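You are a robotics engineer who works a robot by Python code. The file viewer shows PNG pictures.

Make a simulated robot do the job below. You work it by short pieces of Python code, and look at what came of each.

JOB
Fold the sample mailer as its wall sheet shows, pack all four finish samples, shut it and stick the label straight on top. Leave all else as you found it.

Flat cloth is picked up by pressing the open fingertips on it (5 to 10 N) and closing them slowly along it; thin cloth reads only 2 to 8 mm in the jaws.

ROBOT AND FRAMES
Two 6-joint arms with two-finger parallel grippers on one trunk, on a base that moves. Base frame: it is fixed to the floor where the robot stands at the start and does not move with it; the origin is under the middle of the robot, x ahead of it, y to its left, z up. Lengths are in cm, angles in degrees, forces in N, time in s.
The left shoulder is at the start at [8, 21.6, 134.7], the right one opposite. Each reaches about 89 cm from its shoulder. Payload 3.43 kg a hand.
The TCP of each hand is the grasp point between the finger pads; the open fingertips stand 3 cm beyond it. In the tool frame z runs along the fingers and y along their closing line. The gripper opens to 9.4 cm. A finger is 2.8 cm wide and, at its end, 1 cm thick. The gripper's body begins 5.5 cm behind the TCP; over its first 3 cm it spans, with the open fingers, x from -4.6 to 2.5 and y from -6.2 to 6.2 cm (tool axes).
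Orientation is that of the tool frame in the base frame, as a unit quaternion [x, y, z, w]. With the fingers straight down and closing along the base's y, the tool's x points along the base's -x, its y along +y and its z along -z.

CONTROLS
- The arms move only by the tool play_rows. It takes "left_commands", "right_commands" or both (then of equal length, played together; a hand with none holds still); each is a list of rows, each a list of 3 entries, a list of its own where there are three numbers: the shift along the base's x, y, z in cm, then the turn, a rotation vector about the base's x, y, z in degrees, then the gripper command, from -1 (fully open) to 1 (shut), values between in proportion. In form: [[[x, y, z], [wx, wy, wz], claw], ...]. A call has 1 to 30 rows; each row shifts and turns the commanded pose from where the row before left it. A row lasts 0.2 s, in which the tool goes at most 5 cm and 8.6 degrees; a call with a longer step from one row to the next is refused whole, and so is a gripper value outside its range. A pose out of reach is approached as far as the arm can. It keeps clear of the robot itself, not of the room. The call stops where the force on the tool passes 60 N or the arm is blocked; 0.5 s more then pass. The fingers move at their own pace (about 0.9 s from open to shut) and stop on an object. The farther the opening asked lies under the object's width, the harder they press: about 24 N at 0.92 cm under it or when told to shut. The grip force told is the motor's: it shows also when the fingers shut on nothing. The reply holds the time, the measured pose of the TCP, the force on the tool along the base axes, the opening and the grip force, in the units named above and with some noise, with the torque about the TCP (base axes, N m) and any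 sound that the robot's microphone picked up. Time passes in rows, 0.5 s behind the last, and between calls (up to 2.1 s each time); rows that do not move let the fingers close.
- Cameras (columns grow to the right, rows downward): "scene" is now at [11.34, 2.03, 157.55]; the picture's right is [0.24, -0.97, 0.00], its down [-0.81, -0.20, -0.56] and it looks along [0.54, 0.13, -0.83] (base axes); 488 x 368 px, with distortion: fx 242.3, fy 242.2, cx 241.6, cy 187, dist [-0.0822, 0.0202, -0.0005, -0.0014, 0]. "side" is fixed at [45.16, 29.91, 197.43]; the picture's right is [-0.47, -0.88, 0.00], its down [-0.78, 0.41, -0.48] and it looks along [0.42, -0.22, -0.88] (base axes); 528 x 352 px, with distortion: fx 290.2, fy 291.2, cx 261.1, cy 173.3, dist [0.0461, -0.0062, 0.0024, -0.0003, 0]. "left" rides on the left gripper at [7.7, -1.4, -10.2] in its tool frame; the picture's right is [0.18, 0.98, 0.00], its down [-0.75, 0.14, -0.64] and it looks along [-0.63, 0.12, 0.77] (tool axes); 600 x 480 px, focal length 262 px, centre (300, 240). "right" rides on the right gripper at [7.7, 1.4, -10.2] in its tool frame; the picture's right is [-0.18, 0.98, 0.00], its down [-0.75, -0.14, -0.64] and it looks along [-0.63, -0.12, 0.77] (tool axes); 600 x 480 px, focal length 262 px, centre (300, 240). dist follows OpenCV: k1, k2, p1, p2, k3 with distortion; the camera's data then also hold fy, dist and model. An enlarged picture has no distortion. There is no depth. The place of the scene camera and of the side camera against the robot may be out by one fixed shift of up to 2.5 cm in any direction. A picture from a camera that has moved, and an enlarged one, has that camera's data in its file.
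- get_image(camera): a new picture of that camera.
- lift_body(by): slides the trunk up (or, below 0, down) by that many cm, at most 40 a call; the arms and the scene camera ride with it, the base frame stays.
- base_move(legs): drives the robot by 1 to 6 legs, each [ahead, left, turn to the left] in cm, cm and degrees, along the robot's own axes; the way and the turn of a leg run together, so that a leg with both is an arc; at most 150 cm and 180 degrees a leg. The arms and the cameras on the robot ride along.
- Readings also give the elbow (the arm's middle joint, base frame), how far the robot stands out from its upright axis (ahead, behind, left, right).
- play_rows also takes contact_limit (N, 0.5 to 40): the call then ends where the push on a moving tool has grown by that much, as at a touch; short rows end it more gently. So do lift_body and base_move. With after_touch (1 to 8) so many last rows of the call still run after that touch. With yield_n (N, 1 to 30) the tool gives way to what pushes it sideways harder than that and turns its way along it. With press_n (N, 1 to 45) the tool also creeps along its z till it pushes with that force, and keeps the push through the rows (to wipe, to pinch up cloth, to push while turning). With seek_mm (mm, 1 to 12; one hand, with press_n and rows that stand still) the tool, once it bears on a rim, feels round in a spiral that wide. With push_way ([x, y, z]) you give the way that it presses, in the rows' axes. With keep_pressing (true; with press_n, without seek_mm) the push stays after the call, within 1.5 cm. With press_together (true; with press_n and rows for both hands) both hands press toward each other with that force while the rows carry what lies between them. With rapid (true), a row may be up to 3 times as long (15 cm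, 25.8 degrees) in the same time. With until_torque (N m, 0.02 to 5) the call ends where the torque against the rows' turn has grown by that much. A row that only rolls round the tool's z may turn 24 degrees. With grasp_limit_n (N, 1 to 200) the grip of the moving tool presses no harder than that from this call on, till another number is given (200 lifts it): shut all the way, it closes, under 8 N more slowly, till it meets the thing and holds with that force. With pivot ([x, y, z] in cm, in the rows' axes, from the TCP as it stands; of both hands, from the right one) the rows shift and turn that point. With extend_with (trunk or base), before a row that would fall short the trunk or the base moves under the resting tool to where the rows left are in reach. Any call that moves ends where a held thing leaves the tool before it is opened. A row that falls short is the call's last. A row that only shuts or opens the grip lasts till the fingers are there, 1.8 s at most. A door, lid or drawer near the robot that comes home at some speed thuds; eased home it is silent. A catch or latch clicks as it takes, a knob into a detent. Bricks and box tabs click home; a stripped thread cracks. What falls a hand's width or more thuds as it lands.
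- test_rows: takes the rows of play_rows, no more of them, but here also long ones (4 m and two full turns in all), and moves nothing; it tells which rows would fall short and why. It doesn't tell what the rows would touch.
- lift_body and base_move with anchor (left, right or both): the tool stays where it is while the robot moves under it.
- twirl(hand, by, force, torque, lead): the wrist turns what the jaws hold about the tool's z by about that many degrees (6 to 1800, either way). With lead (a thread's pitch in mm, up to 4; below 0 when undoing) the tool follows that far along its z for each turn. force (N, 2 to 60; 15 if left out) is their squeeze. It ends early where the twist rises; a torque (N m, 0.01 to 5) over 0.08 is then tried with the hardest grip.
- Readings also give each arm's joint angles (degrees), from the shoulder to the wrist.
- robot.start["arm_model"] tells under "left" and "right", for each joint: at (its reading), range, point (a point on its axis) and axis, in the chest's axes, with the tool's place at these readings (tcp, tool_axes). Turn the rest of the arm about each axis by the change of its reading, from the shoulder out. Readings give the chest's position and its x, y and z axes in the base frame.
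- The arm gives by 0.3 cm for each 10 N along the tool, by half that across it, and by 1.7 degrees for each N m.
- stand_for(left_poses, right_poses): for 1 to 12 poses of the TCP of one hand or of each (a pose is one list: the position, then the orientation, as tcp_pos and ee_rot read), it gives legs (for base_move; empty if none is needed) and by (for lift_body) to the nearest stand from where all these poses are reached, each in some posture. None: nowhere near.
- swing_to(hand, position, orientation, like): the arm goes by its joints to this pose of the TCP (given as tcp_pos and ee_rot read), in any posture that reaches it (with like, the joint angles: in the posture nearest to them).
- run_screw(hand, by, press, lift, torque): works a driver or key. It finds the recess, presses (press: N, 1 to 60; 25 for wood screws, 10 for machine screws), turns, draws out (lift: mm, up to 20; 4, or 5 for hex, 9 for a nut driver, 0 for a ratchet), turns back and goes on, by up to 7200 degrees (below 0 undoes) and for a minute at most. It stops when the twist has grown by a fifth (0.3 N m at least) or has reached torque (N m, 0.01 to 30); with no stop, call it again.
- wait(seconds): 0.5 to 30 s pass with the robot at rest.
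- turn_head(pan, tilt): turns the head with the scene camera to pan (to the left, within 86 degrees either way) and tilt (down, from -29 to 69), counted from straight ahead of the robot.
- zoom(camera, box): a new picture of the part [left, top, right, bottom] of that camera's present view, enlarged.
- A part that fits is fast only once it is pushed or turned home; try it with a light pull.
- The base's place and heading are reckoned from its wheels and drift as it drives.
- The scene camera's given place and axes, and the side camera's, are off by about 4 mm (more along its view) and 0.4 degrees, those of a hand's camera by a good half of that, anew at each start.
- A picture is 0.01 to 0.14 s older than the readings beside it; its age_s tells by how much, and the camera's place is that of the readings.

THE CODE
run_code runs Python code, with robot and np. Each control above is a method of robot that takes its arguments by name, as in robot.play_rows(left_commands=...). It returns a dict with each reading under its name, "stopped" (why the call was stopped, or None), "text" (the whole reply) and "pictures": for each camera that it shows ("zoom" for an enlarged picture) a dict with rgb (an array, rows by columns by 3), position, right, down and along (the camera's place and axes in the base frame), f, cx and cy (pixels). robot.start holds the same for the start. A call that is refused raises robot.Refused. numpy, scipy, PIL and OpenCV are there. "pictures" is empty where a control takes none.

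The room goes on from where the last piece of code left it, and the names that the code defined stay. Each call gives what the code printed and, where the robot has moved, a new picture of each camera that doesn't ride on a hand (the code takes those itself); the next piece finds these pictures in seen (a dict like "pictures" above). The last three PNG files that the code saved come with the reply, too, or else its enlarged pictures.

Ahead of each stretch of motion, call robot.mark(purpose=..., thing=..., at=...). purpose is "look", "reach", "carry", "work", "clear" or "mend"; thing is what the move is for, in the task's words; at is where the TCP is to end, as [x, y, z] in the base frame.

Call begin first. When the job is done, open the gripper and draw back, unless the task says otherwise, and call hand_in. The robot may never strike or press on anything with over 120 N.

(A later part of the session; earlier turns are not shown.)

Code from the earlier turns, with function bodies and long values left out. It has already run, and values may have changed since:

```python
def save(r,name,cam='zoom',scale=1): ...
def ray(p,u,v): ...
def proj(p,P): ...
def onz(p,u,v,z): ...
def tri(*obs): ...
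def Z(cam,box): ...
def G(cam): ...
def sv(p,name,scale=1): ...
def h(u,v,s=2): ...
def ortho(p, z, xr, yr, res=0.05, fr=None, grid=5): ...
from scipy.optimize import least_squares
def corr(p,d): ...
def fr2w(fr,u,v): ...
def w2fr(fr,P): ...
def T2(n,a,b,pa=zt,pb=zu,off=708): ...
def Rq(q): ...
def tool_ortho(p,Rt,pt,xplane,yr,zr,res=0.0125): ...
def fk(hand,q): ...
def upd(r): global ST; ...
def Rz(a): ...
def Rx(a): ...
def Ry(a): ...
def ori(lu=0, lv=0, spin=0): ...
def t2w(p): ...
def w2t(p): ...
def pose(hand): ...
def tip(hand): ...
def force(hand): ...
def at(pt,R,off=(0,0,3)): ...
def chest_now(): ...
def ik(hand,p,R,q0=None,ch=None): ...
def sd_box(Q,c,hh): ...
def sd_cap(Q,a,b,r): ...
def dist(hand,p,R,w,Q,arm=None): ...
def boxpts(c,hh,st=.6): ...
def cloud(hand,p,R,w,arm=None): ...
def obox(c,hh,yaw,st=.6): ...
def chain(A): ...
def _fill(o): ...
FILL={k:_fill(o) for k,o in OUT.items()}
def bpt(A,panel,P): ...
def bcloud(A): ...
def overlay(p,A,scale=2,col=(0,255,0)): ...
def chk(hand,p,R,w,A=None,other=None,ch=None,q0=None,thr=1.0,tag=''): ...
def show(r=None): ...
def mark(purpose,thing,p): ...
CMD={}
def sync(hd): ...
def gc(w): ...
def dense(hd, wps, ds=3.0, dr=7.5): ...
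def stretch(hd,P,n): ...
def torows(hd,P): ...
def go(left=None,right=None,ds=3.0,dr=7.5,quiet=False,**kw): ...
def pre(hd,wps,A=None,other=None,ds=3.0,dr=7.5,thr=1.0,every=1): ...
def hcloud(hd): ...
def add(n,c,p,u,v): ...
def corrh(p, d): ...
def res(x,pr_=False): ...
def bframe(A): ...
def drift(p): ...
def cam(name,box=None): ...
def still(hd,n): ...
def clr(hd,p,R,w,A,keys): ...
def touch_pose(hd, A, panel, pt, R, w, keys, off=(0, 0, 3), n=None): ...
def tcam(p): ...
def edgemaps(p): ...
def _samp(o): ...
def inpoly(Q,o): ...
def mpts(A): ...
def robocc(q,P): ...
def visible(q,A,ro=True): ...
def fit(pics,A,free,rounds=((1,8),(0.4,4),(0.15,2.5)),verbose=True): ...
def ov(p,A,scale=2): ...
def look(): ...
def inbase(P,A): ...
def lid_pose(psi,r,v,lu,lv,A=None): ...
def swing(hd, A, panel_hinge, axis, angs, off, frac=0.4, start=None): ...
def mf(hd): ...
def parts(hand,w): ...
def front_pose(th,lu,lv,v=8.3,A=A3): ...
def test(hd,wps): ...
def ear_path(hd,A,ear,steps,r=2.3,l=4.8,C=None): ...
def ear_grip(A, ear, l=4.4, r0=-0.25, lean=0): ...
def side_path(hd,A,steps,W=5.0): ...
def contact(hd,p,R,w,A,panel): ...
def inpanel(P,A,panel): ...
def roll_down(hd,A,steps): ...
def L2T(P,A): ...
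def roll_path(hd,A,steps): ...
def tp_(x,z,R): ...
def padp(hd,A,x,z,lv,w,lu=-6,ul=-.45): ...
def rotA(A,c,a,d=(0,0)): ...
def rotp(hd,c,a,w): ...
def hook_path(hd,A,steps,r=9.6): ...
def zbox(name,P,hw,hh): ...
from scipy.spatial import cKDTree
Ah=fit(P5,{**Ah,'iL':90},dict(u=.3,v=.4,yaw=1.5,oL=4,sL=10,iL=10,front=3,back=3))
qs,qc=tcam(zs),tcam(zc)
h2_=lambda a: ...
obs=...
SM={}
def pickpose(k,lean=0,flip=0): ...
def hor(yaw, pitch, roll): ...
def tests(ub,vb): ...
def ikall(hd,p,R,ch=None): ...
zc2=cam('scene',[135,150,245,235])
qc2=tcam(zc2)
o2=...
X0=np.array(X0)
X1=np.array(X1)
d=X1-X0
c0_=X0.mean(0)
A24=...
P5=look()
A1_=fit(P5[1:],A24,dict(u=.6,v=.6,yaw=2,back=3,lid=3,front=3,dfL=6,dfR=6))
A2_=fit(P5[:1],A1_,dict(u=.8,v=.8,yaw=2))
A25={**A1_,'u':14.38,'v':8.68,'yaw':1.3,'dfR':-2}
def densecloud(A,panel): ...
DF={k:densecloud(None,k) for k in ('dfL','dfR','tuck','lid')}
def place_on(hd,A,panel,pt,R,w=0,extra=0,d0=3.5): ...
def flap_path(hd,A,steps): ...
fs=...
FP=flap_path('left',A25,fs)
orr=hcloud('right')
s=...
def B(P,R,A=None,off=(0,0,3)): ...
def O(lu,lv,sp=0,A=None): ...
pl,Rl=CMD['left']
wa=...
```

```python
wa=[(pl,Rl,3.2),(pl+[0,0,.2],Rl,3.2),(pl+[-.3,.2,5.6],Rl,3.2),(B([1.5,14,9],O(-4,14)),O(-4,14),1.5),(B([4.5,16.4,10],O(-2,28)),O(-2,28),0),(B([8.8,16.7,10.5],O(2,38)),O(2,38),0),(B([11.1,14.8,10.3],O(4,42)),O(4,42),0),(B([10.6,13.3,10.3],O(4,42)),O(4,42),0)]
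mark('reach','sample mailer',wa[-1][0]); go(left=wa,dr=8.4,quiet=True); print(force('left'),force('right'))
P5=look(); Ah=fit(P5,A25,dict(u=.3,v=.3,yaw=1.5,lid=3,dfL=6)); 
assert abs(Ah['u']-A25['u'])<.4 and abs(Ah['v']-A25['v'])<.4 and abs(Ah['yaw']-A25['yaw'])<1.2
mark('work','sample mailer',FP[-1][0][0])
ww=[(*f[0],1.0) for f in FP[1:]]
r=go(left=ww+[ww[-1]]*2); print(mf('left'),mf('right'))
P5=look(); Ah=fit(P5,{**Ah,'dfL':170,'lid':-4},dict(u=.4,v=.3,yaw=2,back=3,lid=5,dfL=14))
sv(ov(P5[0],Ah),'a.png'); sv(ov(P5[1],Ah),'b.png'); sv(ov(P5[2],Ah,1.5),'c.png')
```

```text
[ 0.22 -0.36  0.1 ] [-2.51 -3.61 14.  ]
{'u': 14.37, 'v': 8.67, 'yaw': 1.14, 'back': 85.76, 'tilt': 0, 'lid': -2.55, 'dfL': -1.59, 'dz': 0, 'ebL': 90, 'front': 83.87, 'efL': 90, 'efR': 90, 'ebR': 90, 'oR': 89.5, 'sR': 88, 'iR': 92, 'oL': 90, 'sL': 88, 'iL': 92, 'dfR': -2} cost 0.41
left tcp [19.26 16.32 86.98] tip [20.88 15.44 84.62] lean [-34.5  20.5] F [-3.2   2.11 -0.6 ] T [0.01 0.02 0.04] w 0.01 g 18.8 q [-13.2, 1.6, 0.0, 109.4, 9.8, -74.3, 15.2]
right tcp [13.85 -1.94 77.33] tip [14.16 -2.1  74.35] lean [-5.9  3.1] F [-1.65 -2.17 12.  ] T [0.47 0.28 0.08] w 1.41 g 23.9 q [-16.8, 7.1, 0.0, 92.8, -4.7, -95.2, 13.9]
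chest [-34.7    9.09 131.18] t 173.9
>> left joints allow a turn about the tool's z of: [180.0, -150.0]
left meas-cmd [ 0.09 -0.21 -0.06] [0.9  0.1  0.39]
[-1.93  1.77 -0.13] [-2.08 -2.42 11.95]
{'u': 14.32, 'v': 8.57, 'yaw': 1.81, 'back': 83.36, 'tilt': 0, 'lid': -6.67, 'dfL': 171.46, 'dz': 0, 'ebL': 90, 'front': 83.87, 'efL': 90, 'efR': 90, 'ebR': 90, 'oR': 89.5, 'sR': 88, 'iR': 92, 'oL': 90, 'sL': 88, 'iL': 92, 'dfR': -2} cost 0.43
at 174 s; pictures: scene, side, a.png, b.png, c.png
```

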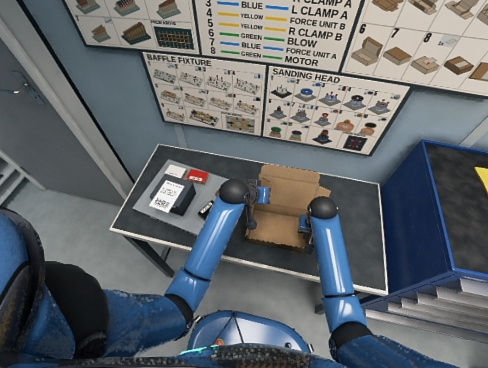

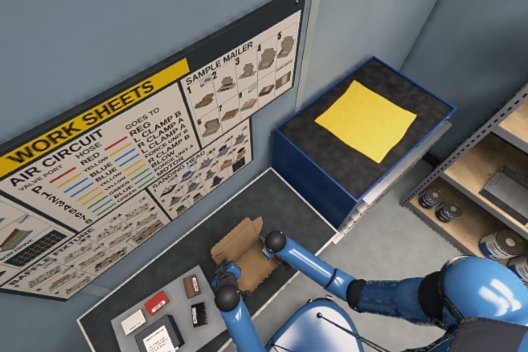

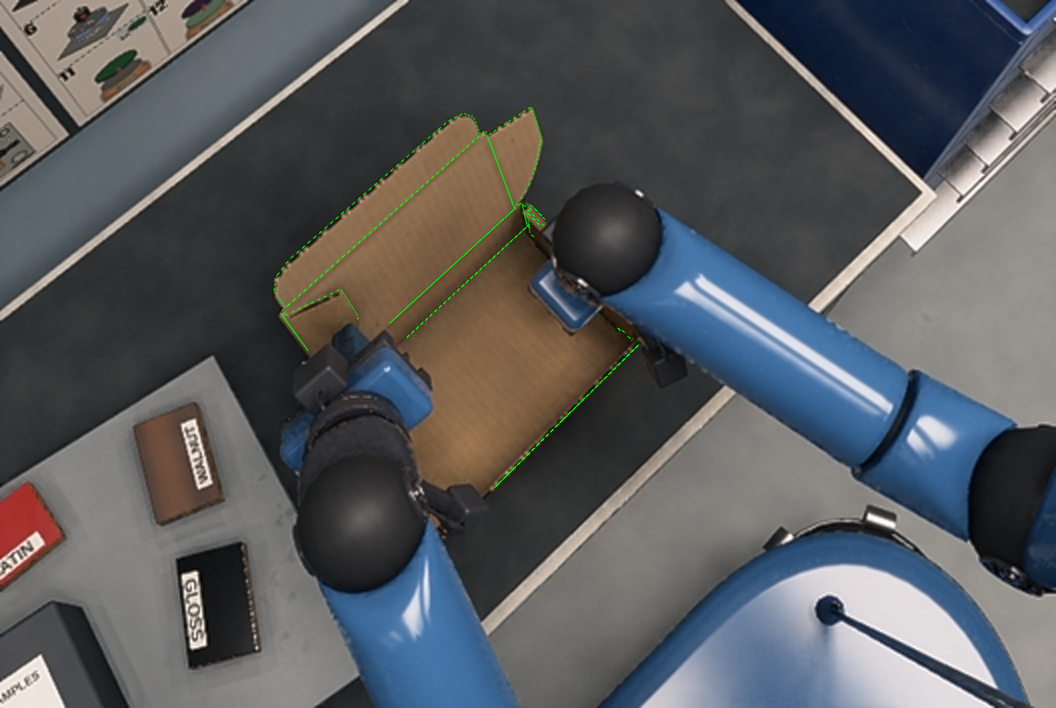

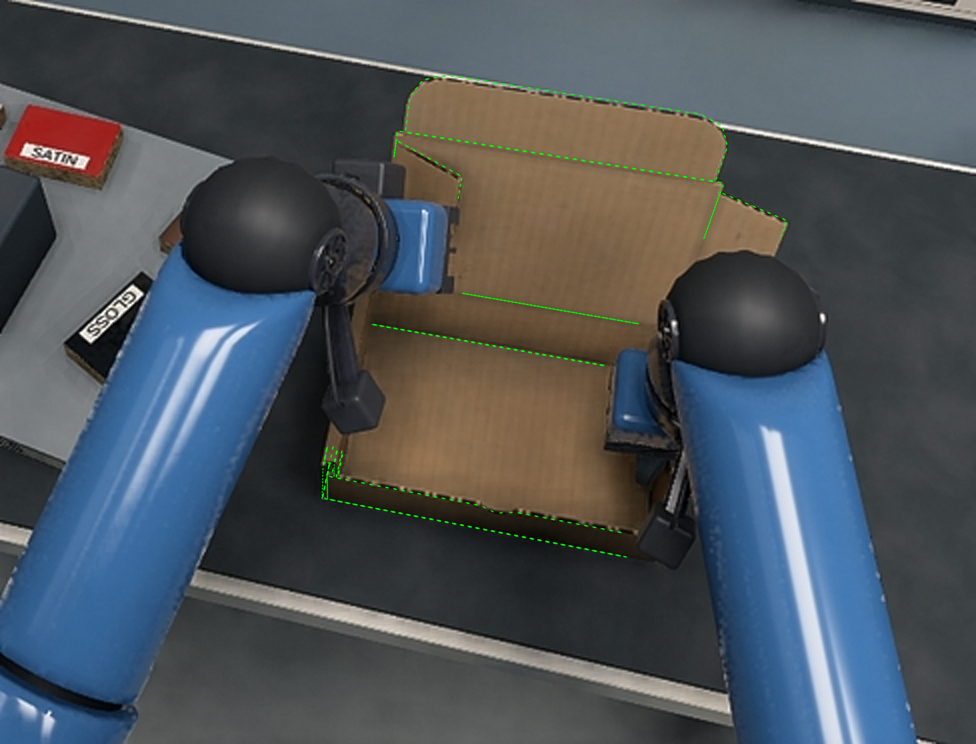

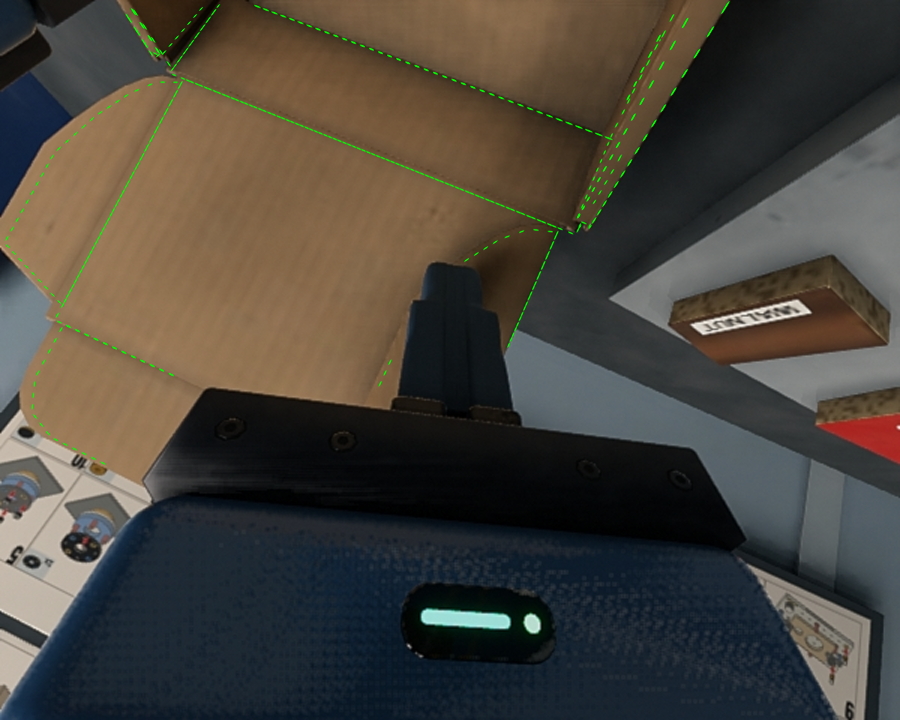

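```python
A26={**A25,'u':14.35,'v':8.62,'yaw':1.5,'dfL':87}
Rp=O(-9,2,0,A26); Pp=B([-1.3,3.6,.35],Rp,A26)
wa=[(B([4.2,7.0,10.8],O(-29,17),A26),O(-29,17),0,1.4),(B([.8,6.0,9.5],O(-20,9),A26),O(-20,9),2),(B([-1.2,3.8,5],Rp,A26),Rp,7.5),(B([-1.3,3.6,1.0],Rp,A26),Rp,7.5)]
pre('left',wa,A26,orr,thr=1.2)
mark('reach','sample mailer',Pp)
wd=[(Pp,Rp,7.5,.5),(Pp-[0,0,1.0],Rp,7.5,.35)]
r=go(left=wa+wd+[wd[-1]]*2); print(mf('left'),mf('right'))
P5=look(); Ah=fit(P5,{**A26},dict(u=.4,v=.3,yaw=2,back=3,lid=5,dfL=12,dfR=4))
sv(ov(P5[0],Ah),'a.png'); sv(ov(P5[1],Ah),'b.png')
```

```text
0 left q [-13   1 111  10 -77  16] err0.0 mg36 lid:tipa1.1 | dfL:fina-0.0
1 left q [-14   1 112   8 -80  17] err0.0 mg35 dfL:fina0.5
2 left q [-18   2 112   4 -87  20] err0.0 mg28 
3 left q [-21   3 112   1 -93  22] err0.0 mg22 
4 left q [-23   5 106  -1 -96  25] err0.0 mg19 
5 left q [-26   8 100  -2 -99  27] err0.0 mg16 
6 left q [-26   7  97  -2 -95  27] err0.0 mg20 
7 left q [-26   7  93  -2 -92  28] err0.0 mg23 table:tipa0.7,tipb1.0 | base:tipa0.6,tipb0.9
left tcp [12.7  12.1  77.09] tip [13.17 12.1  74.13] lean [-9.  0.] F [-1.53  3.45 25.7 ] T [ 0.63  0.3  -0.02] w 7.49 g 1.0 q [-27.2, 8.0, 0.0, 91.0, -4.1, -91.1, 28.4]
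right tcp [13.85 -1.93 77.33] tip [14.16 -2.09 74.35] lean [-5.9  3.1] F [ 0.99 -2.3  10.6 ] T [0.47 0.24 0.  ] w 1.41 g 23.5 q [-16.8, 7.3, 0.0, 92.5, -4.7, -95.1, 13.9]
chest [-34.78   9.08 131.23] t 177.0
>> left joints allow a turn about the tool's z of: [200.0, -140.0]
left meas-cmd [ 0.2  -0.14  0.99] [ 1.74  0.06 -0.02]
[-2.09  2.97 23.9 ] [ 1.52 -2.49 10.69]
{'u': 14.35, 'v': 8.63, 'yaw': 1.99, 'back': 82.62, 'tilt': 0, 'lid': 1.17, 'dfL': 86.85, 'dz': 0, 'ebL': 90, 'front': 83.87, 'efL': 90, 'efR': 90, 'ebR': 90, 'oR': 89.5, 'sR': 88, 'iR': 92, 'oL': 90, 'sL': 88, 'iL': 92, 'dfR': 2.66} cost 0.38
at 177 s; pictures: scene, side, a.png, b.png
```

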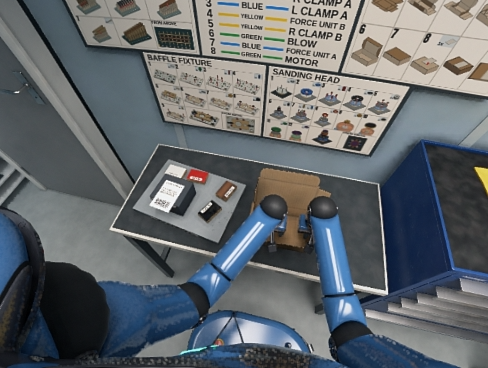

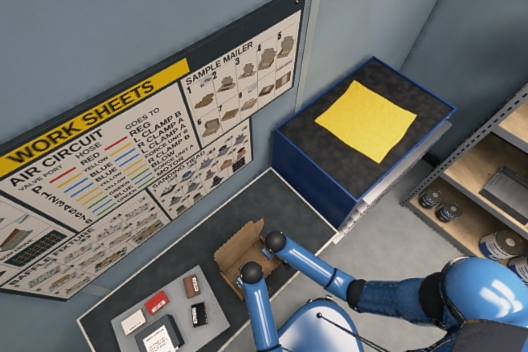

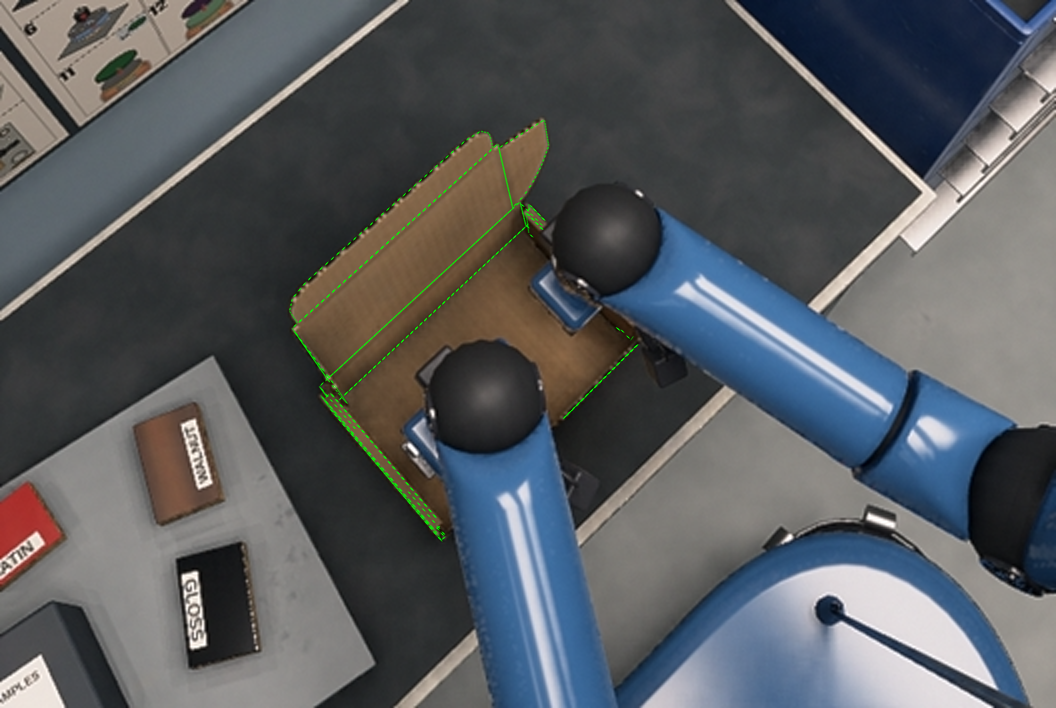

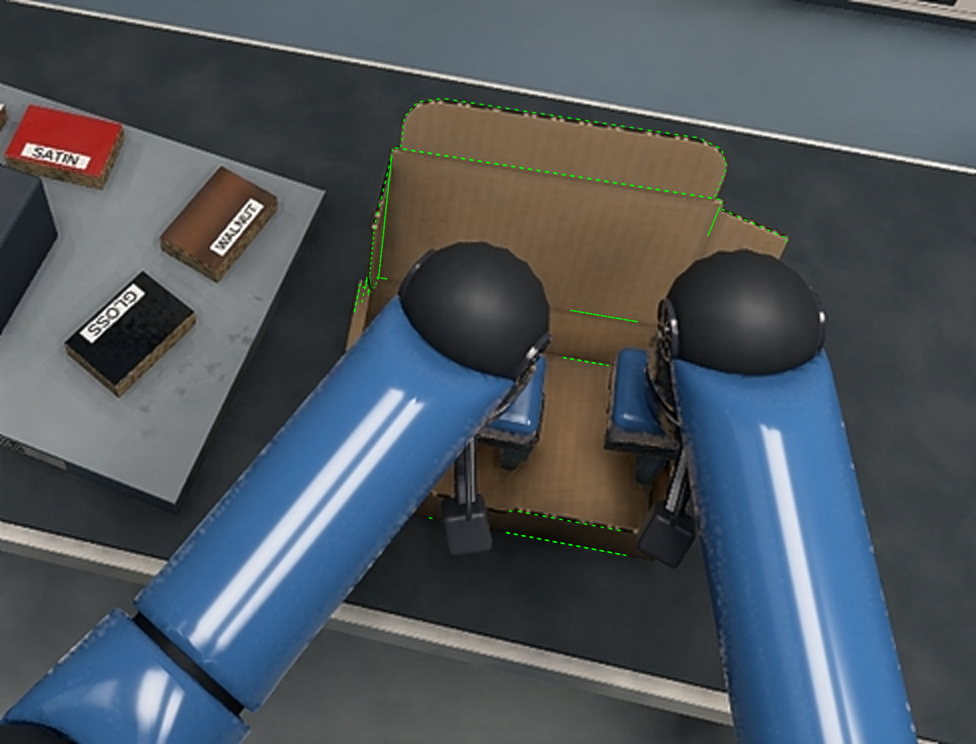

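```python
A27={**Ah,'back':84,'lid':0,'dfR':0,'yaw':1.8}; ol=hcloud('left')
fs=[(-20,0,14,42,0,4.6,3.6,0),(-2,0,13,42,0,4.6,3.6,0),(10,4,9,42,0,4.6,3.6,0),(25,6,4,42,0,4.6,3.6,0),(42,5,-3,41,0,4.7,3.5,0),(58,3,-9,39,0,4.9,3.4,0),(76,2,-14,36,0,5.2,3.3,0),(95,1,-19,33,0,5.4,3.3,0),(115,0,-24,30,0,5.5,3.3,0),(135,-1,-28,27,0,5.5,3.3,0),(155,-2,-31,25,0,5.5,3.2,0),(176,-3,-33,23,0,5.5,3.1,0.15)]
FP=flap_path('right',A27,fs)
for (w_,Ab,dd),s in zip(FP,fs):
    c_=contact('right',*w_,Ab,'dfR'); chk('right',*w_,Ab if s[0]>-10 else A27,ol,tag='%d d%.1f tip%s %s %s'%(s[0],dd,inbase(w_[0]+3*w_[1][:,2],A27).round(1),c_[1],(np.abs(c_[2])-[12.15,9.85]).round(1)),thr=1.2)
A25=A27
pr,Rr=CMD['right']; pr=pr+[0,.3,.4]
wa=[(pr,Rr,3.2),(pr+[0,0,.2],Rr,3.2),(pr+[-.3,-.2,5.6],Rr,3.2),(B([1.5,-14,9],O(-3,-14)),O(-3,-14),1.5),(B([4.5,-16.4,9.6],O(1,-28)),O(1,-28),0),(B([8.8,-16.8,9.9],O(8,-38)),O(8,-38),0),(B([11,-15,9.8],O(13,-42)),O(13,-42),0),(B([10.3,-13.6,9.7],O(14,-42)),O(14,-42),0)]
pre('right',wa,A27,ol,thr=1.2); test('right',wa)
```

```text
-20 d1.6 tip[ 10.6 -12.7   9.7] tipb [4.5 3.8] right q [   6   41   44   40 -105   -5] err0.0 mg10 
-2 d1.5 tip[  9.4 -13.4   9.8] tipb [4.7 3.9] right q [   7   37   51   41 -107   -3] err0.0 mg8 dfR:tipa0.1,fina0.4,tipb0.1,finb1.1
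10 d1.5 tip[  8.4 -13.7   9.9] tipa [5.4 3.2] right q [   8   32   62   41 -108   -2] err0.0 mg7 dfR:tipa0.1,fina0.7,tipb0.2
25 d1.6 tip[  7.2 -13.8  10. ] tipa [5.4 3.6] right q [   9   26   71   42 -107   -1] err0.0 mg8 dfR:tipa0.1,fina0.9,tipb0.4
42 d1.6 tip[  6.3 -13.5  10.1] tipa [5.4 4. ] right q [   9   20   82   42 -103   -1] err0.0 mg12 dfR:tipa0.2,fina1.1,tipb0.8
58 d1.4 tip[  5.5 -12.9  10.4] tipa [5.3 4.2] right q [   8   15   91   41 -100   -1] err0.0 mg15 dfR:tipa0.1,tipb0.9
76 d1.1 tip[  4.8 -11.8  10.8] tipa [5.3 4.2] right q [  6  10  98  38 -96   1] err0.0 mg19 dfR:tipa0.1,fina1.2,tipb0.8
95 d0.8 tip[  4.4 -10.4  11. ] tipa [5.6 4.3] right q [  3   7 103  34 -91   2] err0.0 mg24 dfR:tipa0.1,fina1.2,tipb0.8
115 d1.1 tip[ 4.4 -9.5 11.2] tipa [6.6 2.8] right q [  0   4 107  30 -86   3] err0.0 mg29 dfR:tipa0.2,tipb0.7
135 d1.3 tip[ 4.8 -8.4 11.2] tipa [6.6 3.2] right q [ -4   2 109  25 -81   5] err0.0 mg34 dfR:tipa0.2,tipb0.6
155 d1.2 tip[ 5.6 -7.5 11.2] tipa [6.6 3.2] right q [ -7   2 109  22 -77   6] err0.0 mg38 dfR:tipa0.1,tipb0.3
176 d1.2 tip[ 6.9 -6.8 11. ] tipb [6.2 2. ] right q [ -9   2 107  18 -74   8] err0.0 mg40 lid:tipa0.2,tipb0.1 | dfR:tipa0.1,tipb0.0
0 right q [-17   7  92  -5 -95  14] err0.0 mg20 table:tipa0.3,tipb0.6 | base:tipa0.2 | oR:finb1.1 | sR:finb1.1 | iR:tipa1.0
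1 right q [-17   7  93  -5 -96  14] err0.0 mg19 table:tipa0.5,tipb0.8 | base:tipa0.4 | oR:finb1.2 | sR:finb1.2 | iR:tipa1.0
2 right q [ -17    7   97   -6 -101   14] err0.0 mg14 sR:tipa1.1 | iR:tipa0.9
3 right q [ -17    8  102   -6 -105   13] err0.0 mg10 sR:tipa1.0 | iR:tipa1.0
4 right q [ -12    9  102    1 -106   10] err0.0 mg9 
5 right q [  -7   10  102    8 -108    8] err0.0 mg7 
6 right q [  -2   12  100   15 -109    6] err0.0 mg6 
7 right q [   3   16   94   22 -110    3] err0.0 mg5 
8 right q [   7   20   87   29 -110    0] err0.0 mg5 
9 right q [   9   26   76   34 -110   -1] err0.0 mg5 
10 right q [  10   33   62   37 -109   -4] err0.0 mg6 
11 right q [   9   42   42   39 -105   -7] err0.0 mg10 
12 right q [   7   41   45   40 -106   -5] err0.0 mg9 dfR:tipa1.1,tipb1.1
every row is in reach
at 177 s; pictures: scene, side
```

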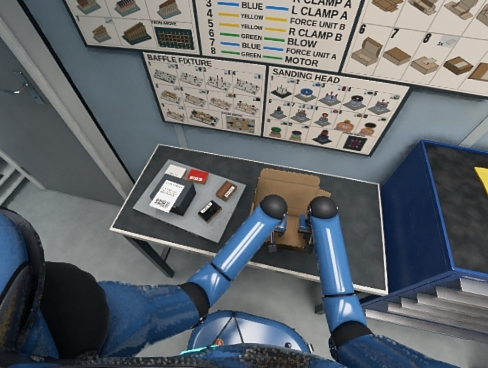

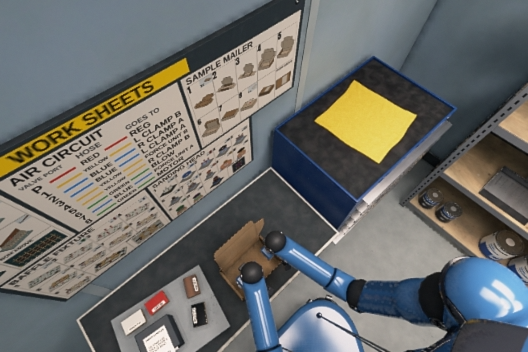

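```python
mark('reach','sample mailer',wa[-1][0]); r=go(right=wa,dr=8.4)
print(pose('right')[0]-CMD['right'][0]); sync('right')
P5=look(); Ah=fit(P5,A27,dict(u=.3,v=.3,yaw=1.5,back=2,lid=3,dfR=6)); 
assert abs(Ah['u']-A27['u'])<.4 and abs(Ah['v']-A27['v'])<.4 and abs(Ah['yaw']-A27['yaw'])<1.2
mark('work','sample mailer',FP[-1][0][0])
ww=[(*f[0],.8) for f in FP[1:6]]
r=go(right=ww); print(force('left'),force('right'))
P5=look(); Ah=fit(P5,{**Ah,'dfR':55,'lid':3},dict(u=.4,v=.3,yaw=2,back=4,lid=10,dfR=30))
sv(ov(P5[0],Ah),'a.png'); sv(ov(P5[1],Ah),'b.png')
```

```text
left tcp [12.71 12.1  77.09] tip [13.16 12.1  74.13] lean [-8.8 -0.1] F [-3.01  3.3  24.9 ] T [0.62 0.3  0.03] w 7.49 g 0.5 q [-27.2, 8.0, 0.0, 91.1, -4.0, -91.3, 28.4]
right tcp [25.84 -6.37 85.5 ] tip [25.12 -4.42 83.34] lean [ 18.6 -42. ] F [0.73 0.03 0.7 ] T [ 0.01 -0.02  0.02] w 0.03 g 18.6 q [7.0, 40.8, 0.0, 45.0, 39.6, -105.5, -4.9]
chest [-34.78   9.05 131.2 ] t 180.7
>> right joints allow a turn about the tool's z of: [170.0, -160.0]
right meas-cmd [ 0.16  0.11 -0.04] [-0.39 -0.12  0.18]
[ 0.16  0.11 -0.04]
{'u': 14.34, 'v': 8.58, 'yaw': 2.22, 'back': 85.55, 'tilt': 0, 'lid': -1.09, 'dfL': 86.85, 'dz': 0, 'ebL': 90, 'front': 83.87, 'efL': 90, 'efR': 90, 'ebR': 90, 'oR': 89.5, 'sR': 88, 'iR': 92, 'oL': 90, 'sL': 88, 'iL': 92, 'dfR': 0.62} cost 0.39
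left tcp [12.72 12.09 77.09] tip [13.17 12.1  74.13] lean [-8.8 -0.1] F [-2.6   3.71 25.2 ] T [ 0.56  0.34 -0.03] w 7.49 g 0.7 q [-27.2, 8.0, 0.0, 91.1, -4.0, -91.4, 28.3]
right tcp [19.77 -5.93 86.24] tip [20.14 -4.05 83.94] lean [ -9.3 -39.3] F [ 1.47 -2.   -2.5 ] T [-0.13 -0.06 -0.03] w 0.03 g 18.4 q [8.3, 14.6, 0.0, 90.7, 40.5, -99.9, -0.7]
chest [-34.76   9.02 131.2 ] t 183.1
>> right joints allow a turn about the tool's z of: [170.0, -170.0]
right meas-cmd [-0.01 -0.09 -0.12] [-0.21  0.02 -0.05]
[-2.6   3.71 25.2 ] [ 1.47 -2.   -2.5 ]
{'u': 14.33, 'v': 8.61, 'yaw': 2.15, 'back': 90.71, 'tilt': 0, 'lid': 2.04, 'dfL': 86.85, 'dz': 0, 'ebL': 90, 'front': 83.87, 'efL': 90, 'efR': 90, 'ebR': 90, 'oR': 89.5, 'sR': 88, 'iR': 92, 'oL': 90, 'sL': 88, 'iL': 92, 'dfR': 47.64} cost 0.39
at 183 s; pictures: scene, side, a.png, b.png
```

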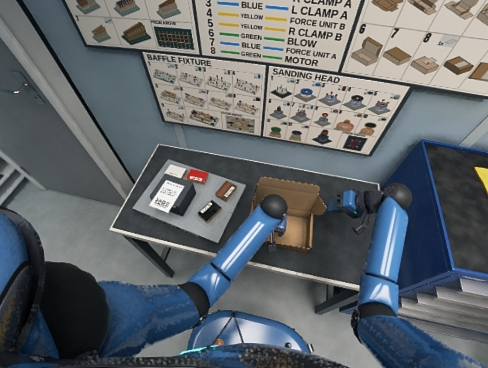

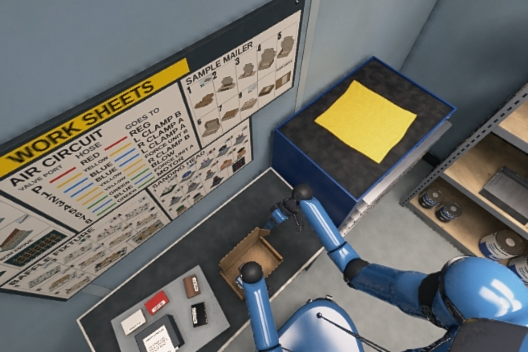

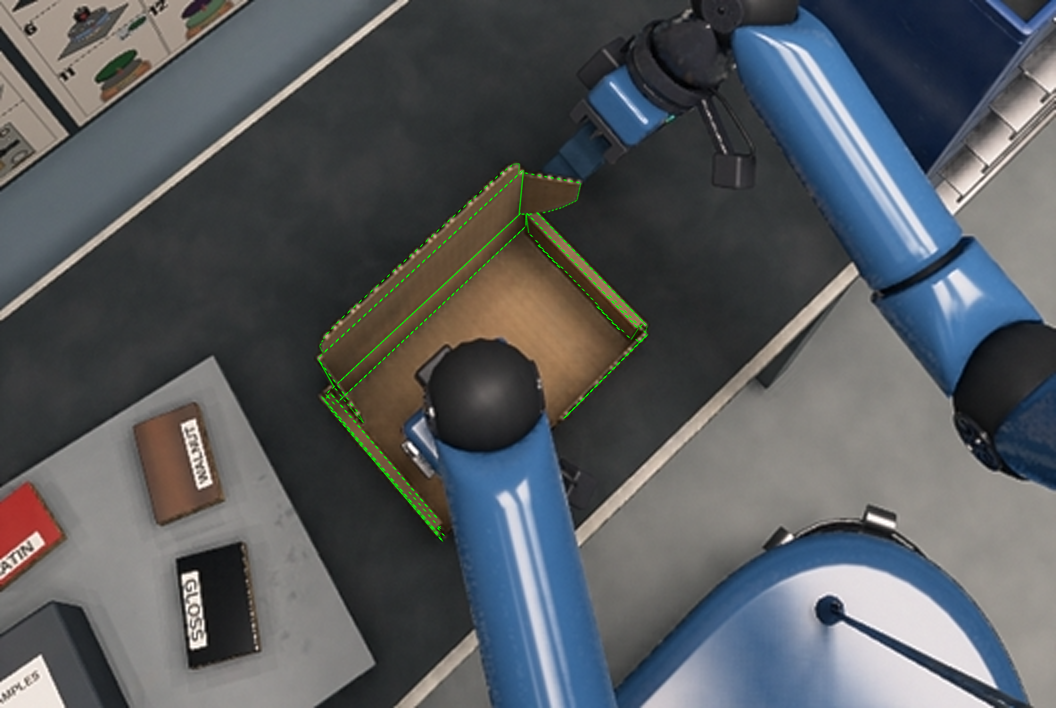

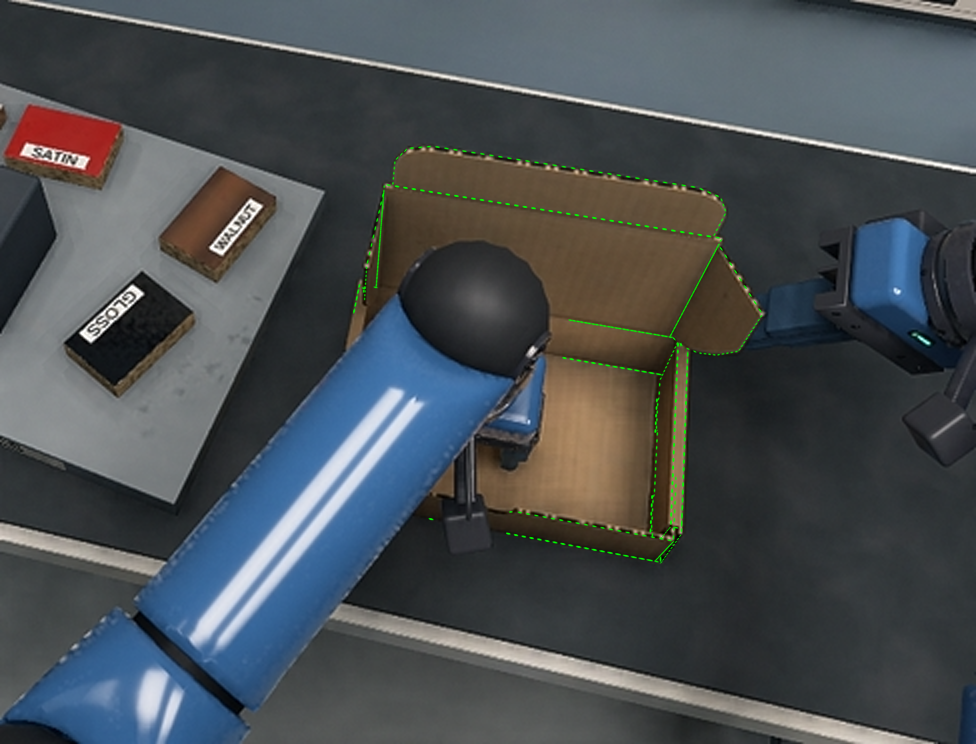

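```python
ww=[(*f[0],1.0) for f in FP[6:]]
mark('work','sample mailer',FP[-1][0][0])
r=go(right=ww+[ww[-1]]*2); print(mf('left'),mf('right'))
P5=look(); Ah=fit(P5,{**Ah,'dfR':170,'lid':-5,'back':84},dict(u=.3,v=.3,yaw=1,back=4,lid=6,dfR=14))
sv(ov(P5[0],Ah),'a.png'); sv(ov(P5[1],Ah),'b.png'); sv(ov(P5[3],Ah,1.5),'c.png')
```

```text
left tcp [12.63 12.03 77.09] tip [13.1  12.03 74.13] lean [-9.  0.] F [-1.68  2.87 24.  ] T [0.63 0.27 0.21] w 7.51 g 1.1 q [-27.2, 8.0, 0.0, 91.1, -4.1, -91.2, 28.8]
right tcp [19.72  0.99 87.03] tip [21.28  2.15 84.75] lean [-34.3 -27. ] F [-1.81 -0.7   0.1 ] T [ 0.    0.02 -0.02] w 0.03 g 18.8 q [-8.6, 2.4, 0.0, 107.6, 18.7, -74.1, 7.3]
chest [-34.8    9.04 131.2 ] t 186.0
>> right joints allow a turn about the tool's z of: [160.0, -180.0]
right meas-cmd [-0.11  0.06  0.06] [ 0.14 -0.12  0.12]
[-1.12  3.12 24.54] [-1.19 -1.36 -0.1 ]
{'u': 14.45, 'v': 8.77, 'yaw': 2.4, 'back': 83.15, 'tilt': 0, 'lid': -6.26, 'dfL': 86.85, 'dz': 0, 'ebL': 90, 'front': 83.87, 'efL': 90, 'efR': 90, 'ebR': 90, 'oR': 89.5, 'sR': 88, 'iR': 92, 'oL': 90, 'sL': 88, 'iL': 92, 'dfR': 164.78} cost 0.37
at 186 s; pictures: scene, side, a.png, b.png, c.png
```

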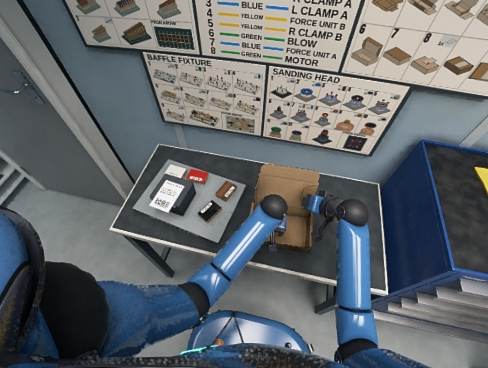

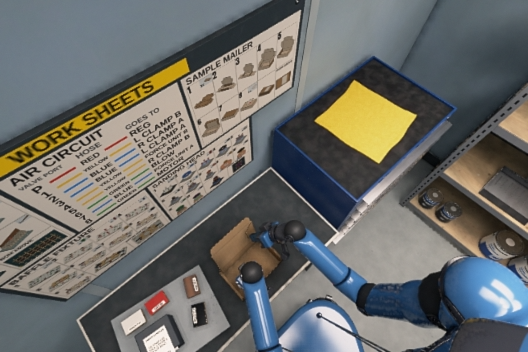

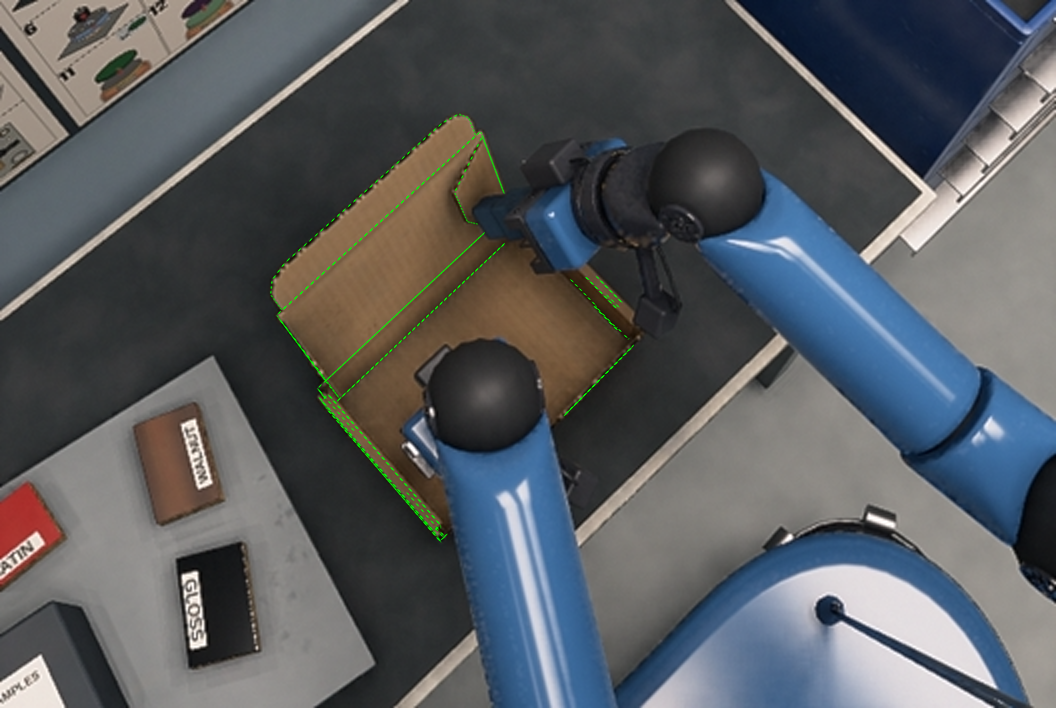

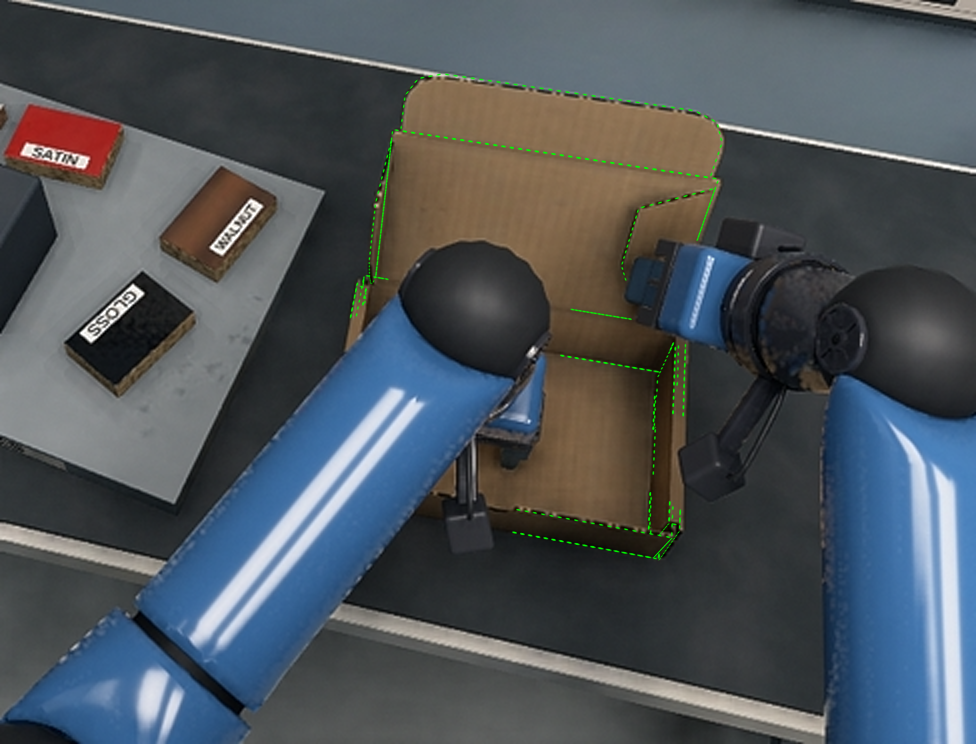

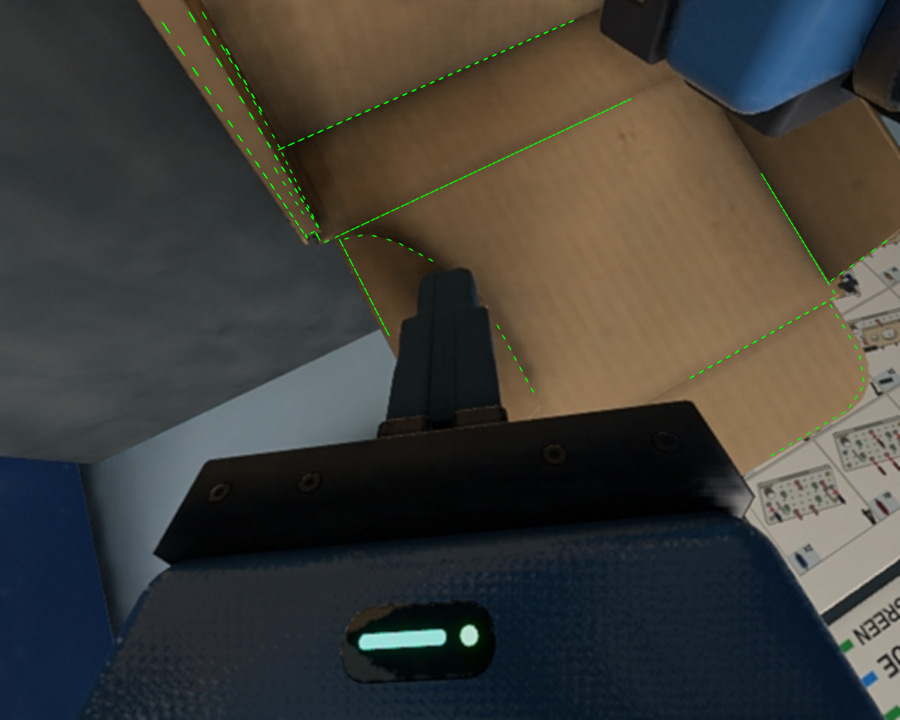

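```python
p,R=CMD['right']; w1=(p+[.85,.2,-.1],R,0,.4)
mark('work','sample mailer',w1[0])
r=go(right=[w1]*3,quiet=True); print(mf('right'))
P5=look(); zf=zbox('side',bpt(Ah,'dfR',[20,-12,0]),24,16); Ah=fit(P5+[zf],{**Ah,'dfR':170,'lid':-9},dict(u=.2,v=.2,yaw=.6,back=3,lid=6,dfR=10))
sv(ov(zf,Ah),'a.png'); sv(ov(P5[1],Ah),'b.png')
```

```text
[-3.48 -0.45  0.09]
{'u': 14.47, 'v': 8.75, 'yaw': 2.42, 'back': 86.75, 'tilt': 0, 'lid': -14.85, 'dfL': 86.85, 'dz': 0, 'ebL': 90, 'front': 83.87, 'efL': 90, 'efR': 90, 'ebR': 90, 'oR': 89.5, 'sR': 88, 'iR': 92, 'oL': 90, 'sL': 88, 'iL': 92, 'dfR': 174.11} cost 0.39
at 187 s; pictures: scene, side, a.png, b.png
```

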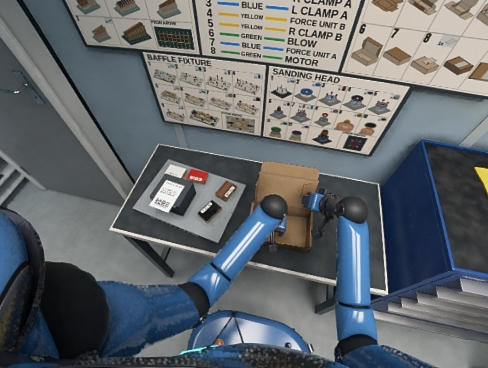

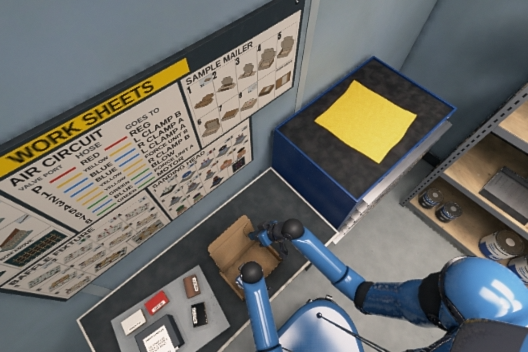

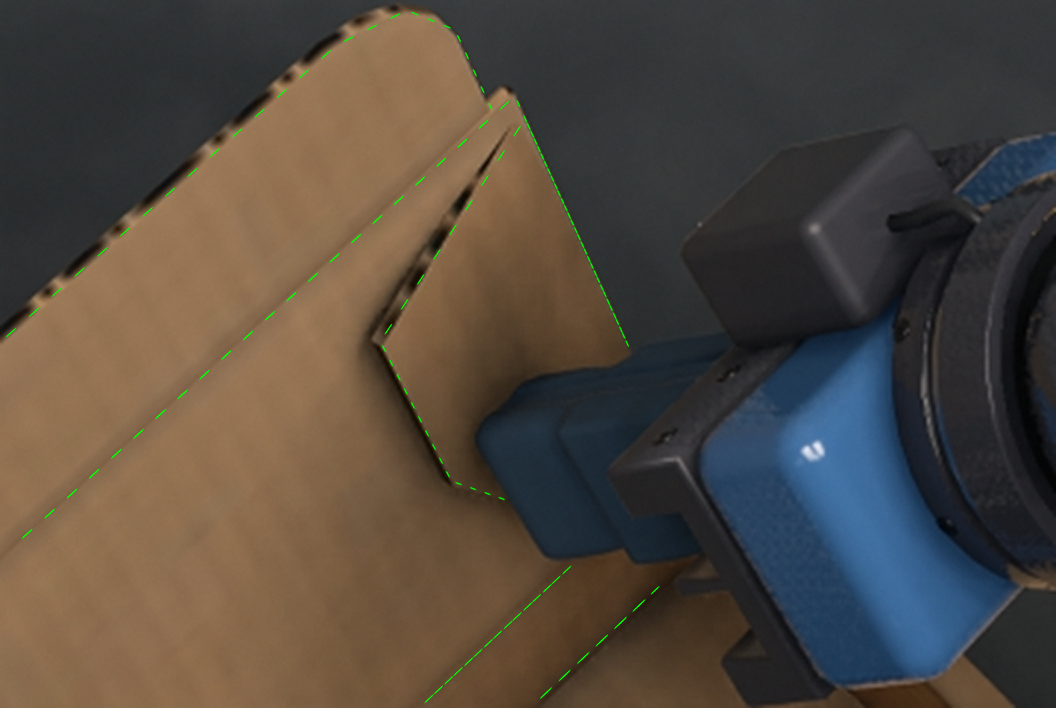

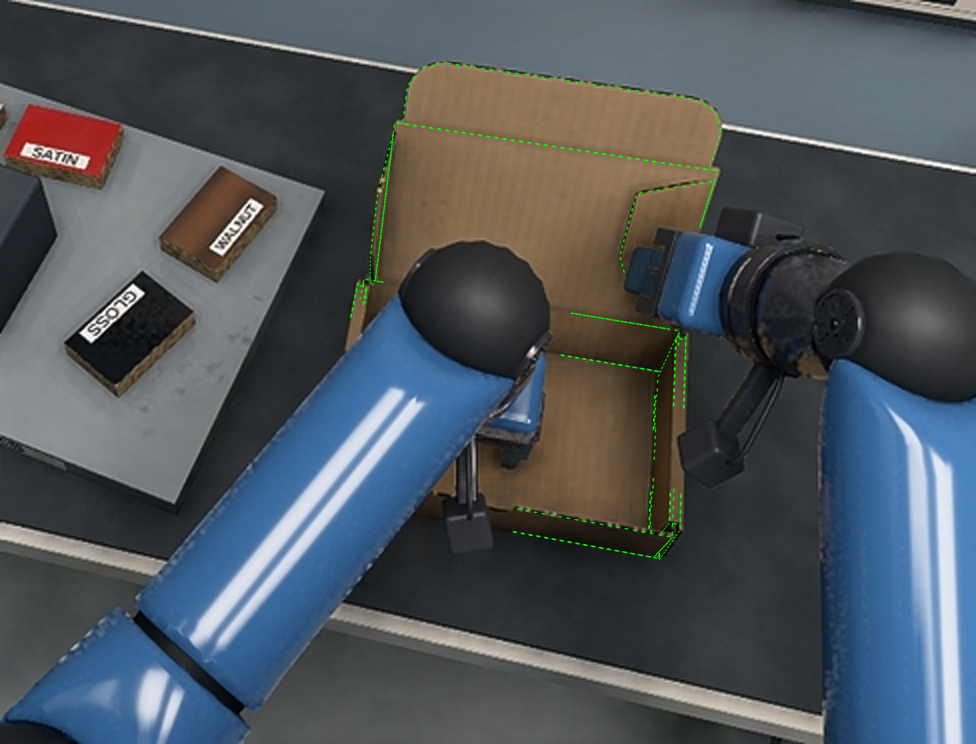

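```python
A28={**Ah,'back':85,'lid':-3,'dfR':87,'u':14.45,'v':8.7,'yaw':2.35}; A25=A28
print('disp top',[onz(qs,*h2_(x),83.55).round(2) for x in ((462,411),(213,578))],[onz(qc2,*h2_(x),83.55).round(2) for x in ((520,284),(278,208),(141,404),(398,496))])
for k in SM: SM[k]=(SM[k][0]+[.1,-.1,0],SM[k][1])
RH=O(0,-22,90); WH=5.2; PH=B([-1.5,-11.1,5.52],RH,off=(-.8,0,3))
ol=hcloud('left'); chk('right',PH,RH,WH,A28,ol,thr=1.5)
wr=[(B([4.4,-7.2,11],O(-30,-23,4)),O(-30,-23,4),0,1.3),(B([1.0,-9,10.8],O(-22,-23,20)),O(-22,-23,20),0),(B([-1.8,-12.5,9.5],O(-8,-23,60)),O(-8,-23,60),2.5),(PH+[0,-.1,1.3],RH,WH)]
pre('right',wr,A28,ol,thr=1.2,dr=8.4)
for k in ('gloss','wal','satin','primer'):
    p,R=pickpose(k,-12); chk('left',p,R,7.0,A28,None,thr=1.5,tag=k); chk('left',p+[0,0,7],R,7.0,A28,None,thr=1.5,tag=k+' up')
```

```text
disp top [array([21.03, 42.03, 83.55]), array([22.58, 53.64, 83.55])] [array([21.14, 41.93, 83.55]), array([22.53, 53.38, 83.55]), array([12.05, 54.75, 83.55]), array([10.45, 43.12, 83.55])]
 right q [  -1    8   97   23 -105  -85] err0.0 mg10 ebR:tipb0.9 | efR:tipa0.5 | oR:tipa0.1,tipb0.1 | sR:tipa0.1,tipb0.1 | iR:tipa0.3,tipb0.3
0 right q [ -9   3 107  19 -75   6] err0.0 mg40 lid:tipa0.4,tipb0.2 | dfR:fina0.6,tipb1.0,finb-0.5
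1 right q [ -8   2 109  19 -77   5] err0.0 mg38 dfR:fina0.9,tipb1.0,finb-0.2
2 right q [ -8   1 110  19 -79   4] err0.0 mg36 dfR:tipb0.9,finb0.1
3 right q [ -7   1 112  21 -84  -5] err0.0 mg31 dfR:tipb0.7,finb0.8
4 right q [ -5   0 113  21 -90 -13] err0.0 mg25 
5 right q [ -3   1 112  23 -93 -22] err0.0 mg22 
6 right q [ -2   2 112  24 -96 -30] err0.0 mg19 
7 right q [ -1   3 111  25 -99 -39] err0.0 mg16 
8 right q [   0    4  110   25 -102  -47] err0.0 mg13 
9 right q [   1    4  109   24 -105  -55] err0.0 mg10 
10 right q [   1    6  106   24 -105  -63] err0.0 mg10 
11 right q [   0    7  104   24 -106  -70] err0.0 mg9 
12 right q [   0    8  101   24 -106  -77] err0.0 mg9 
13 right q [  -1    9   99   23 -107  -85] err0.0 mg8 
gloss left q [  9   3 100   7 -94 -36] err0.0 mg21 tray:tipa0.2,tipb0.2 | gloss:tipa0.4,fina1.1
gloss up left q [   9    6  110    8 -107  -34] err0.0 mg8 
wal left q [  2  18  81   5 -88 -22] err0.0 mg27 tray:tipa0.2,tipb0.2 | wal:tipa0.8,fina1.3,tipb1.4
wal up left q [   2   20   91    5 -100  -21] err0.0 mg15 
satin left q [  9  35  53 -12 -86  80] err0.0 mg29 tray:tipa0.2,tipb0.2 | satin:tipa1.3,tipb0.9,finb1.4
satin up left q [  9  35  66 -12 -99  77] err0.0 mg16 
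primer left q [ 18  40  44 -11 -80  66] err0.0 mg35 tray:tipa0.2,tipb0.2 | disp:tipa1.2,fina0.6,body0.9 | primer:tipa1.2,tipb0.9,finb1.4
primer up left q [ 18  39  60 -11 -93  64] err0.0 mg22 disp:tipa1.2
at 187 s; pictures: none, as the robot has not moved
```

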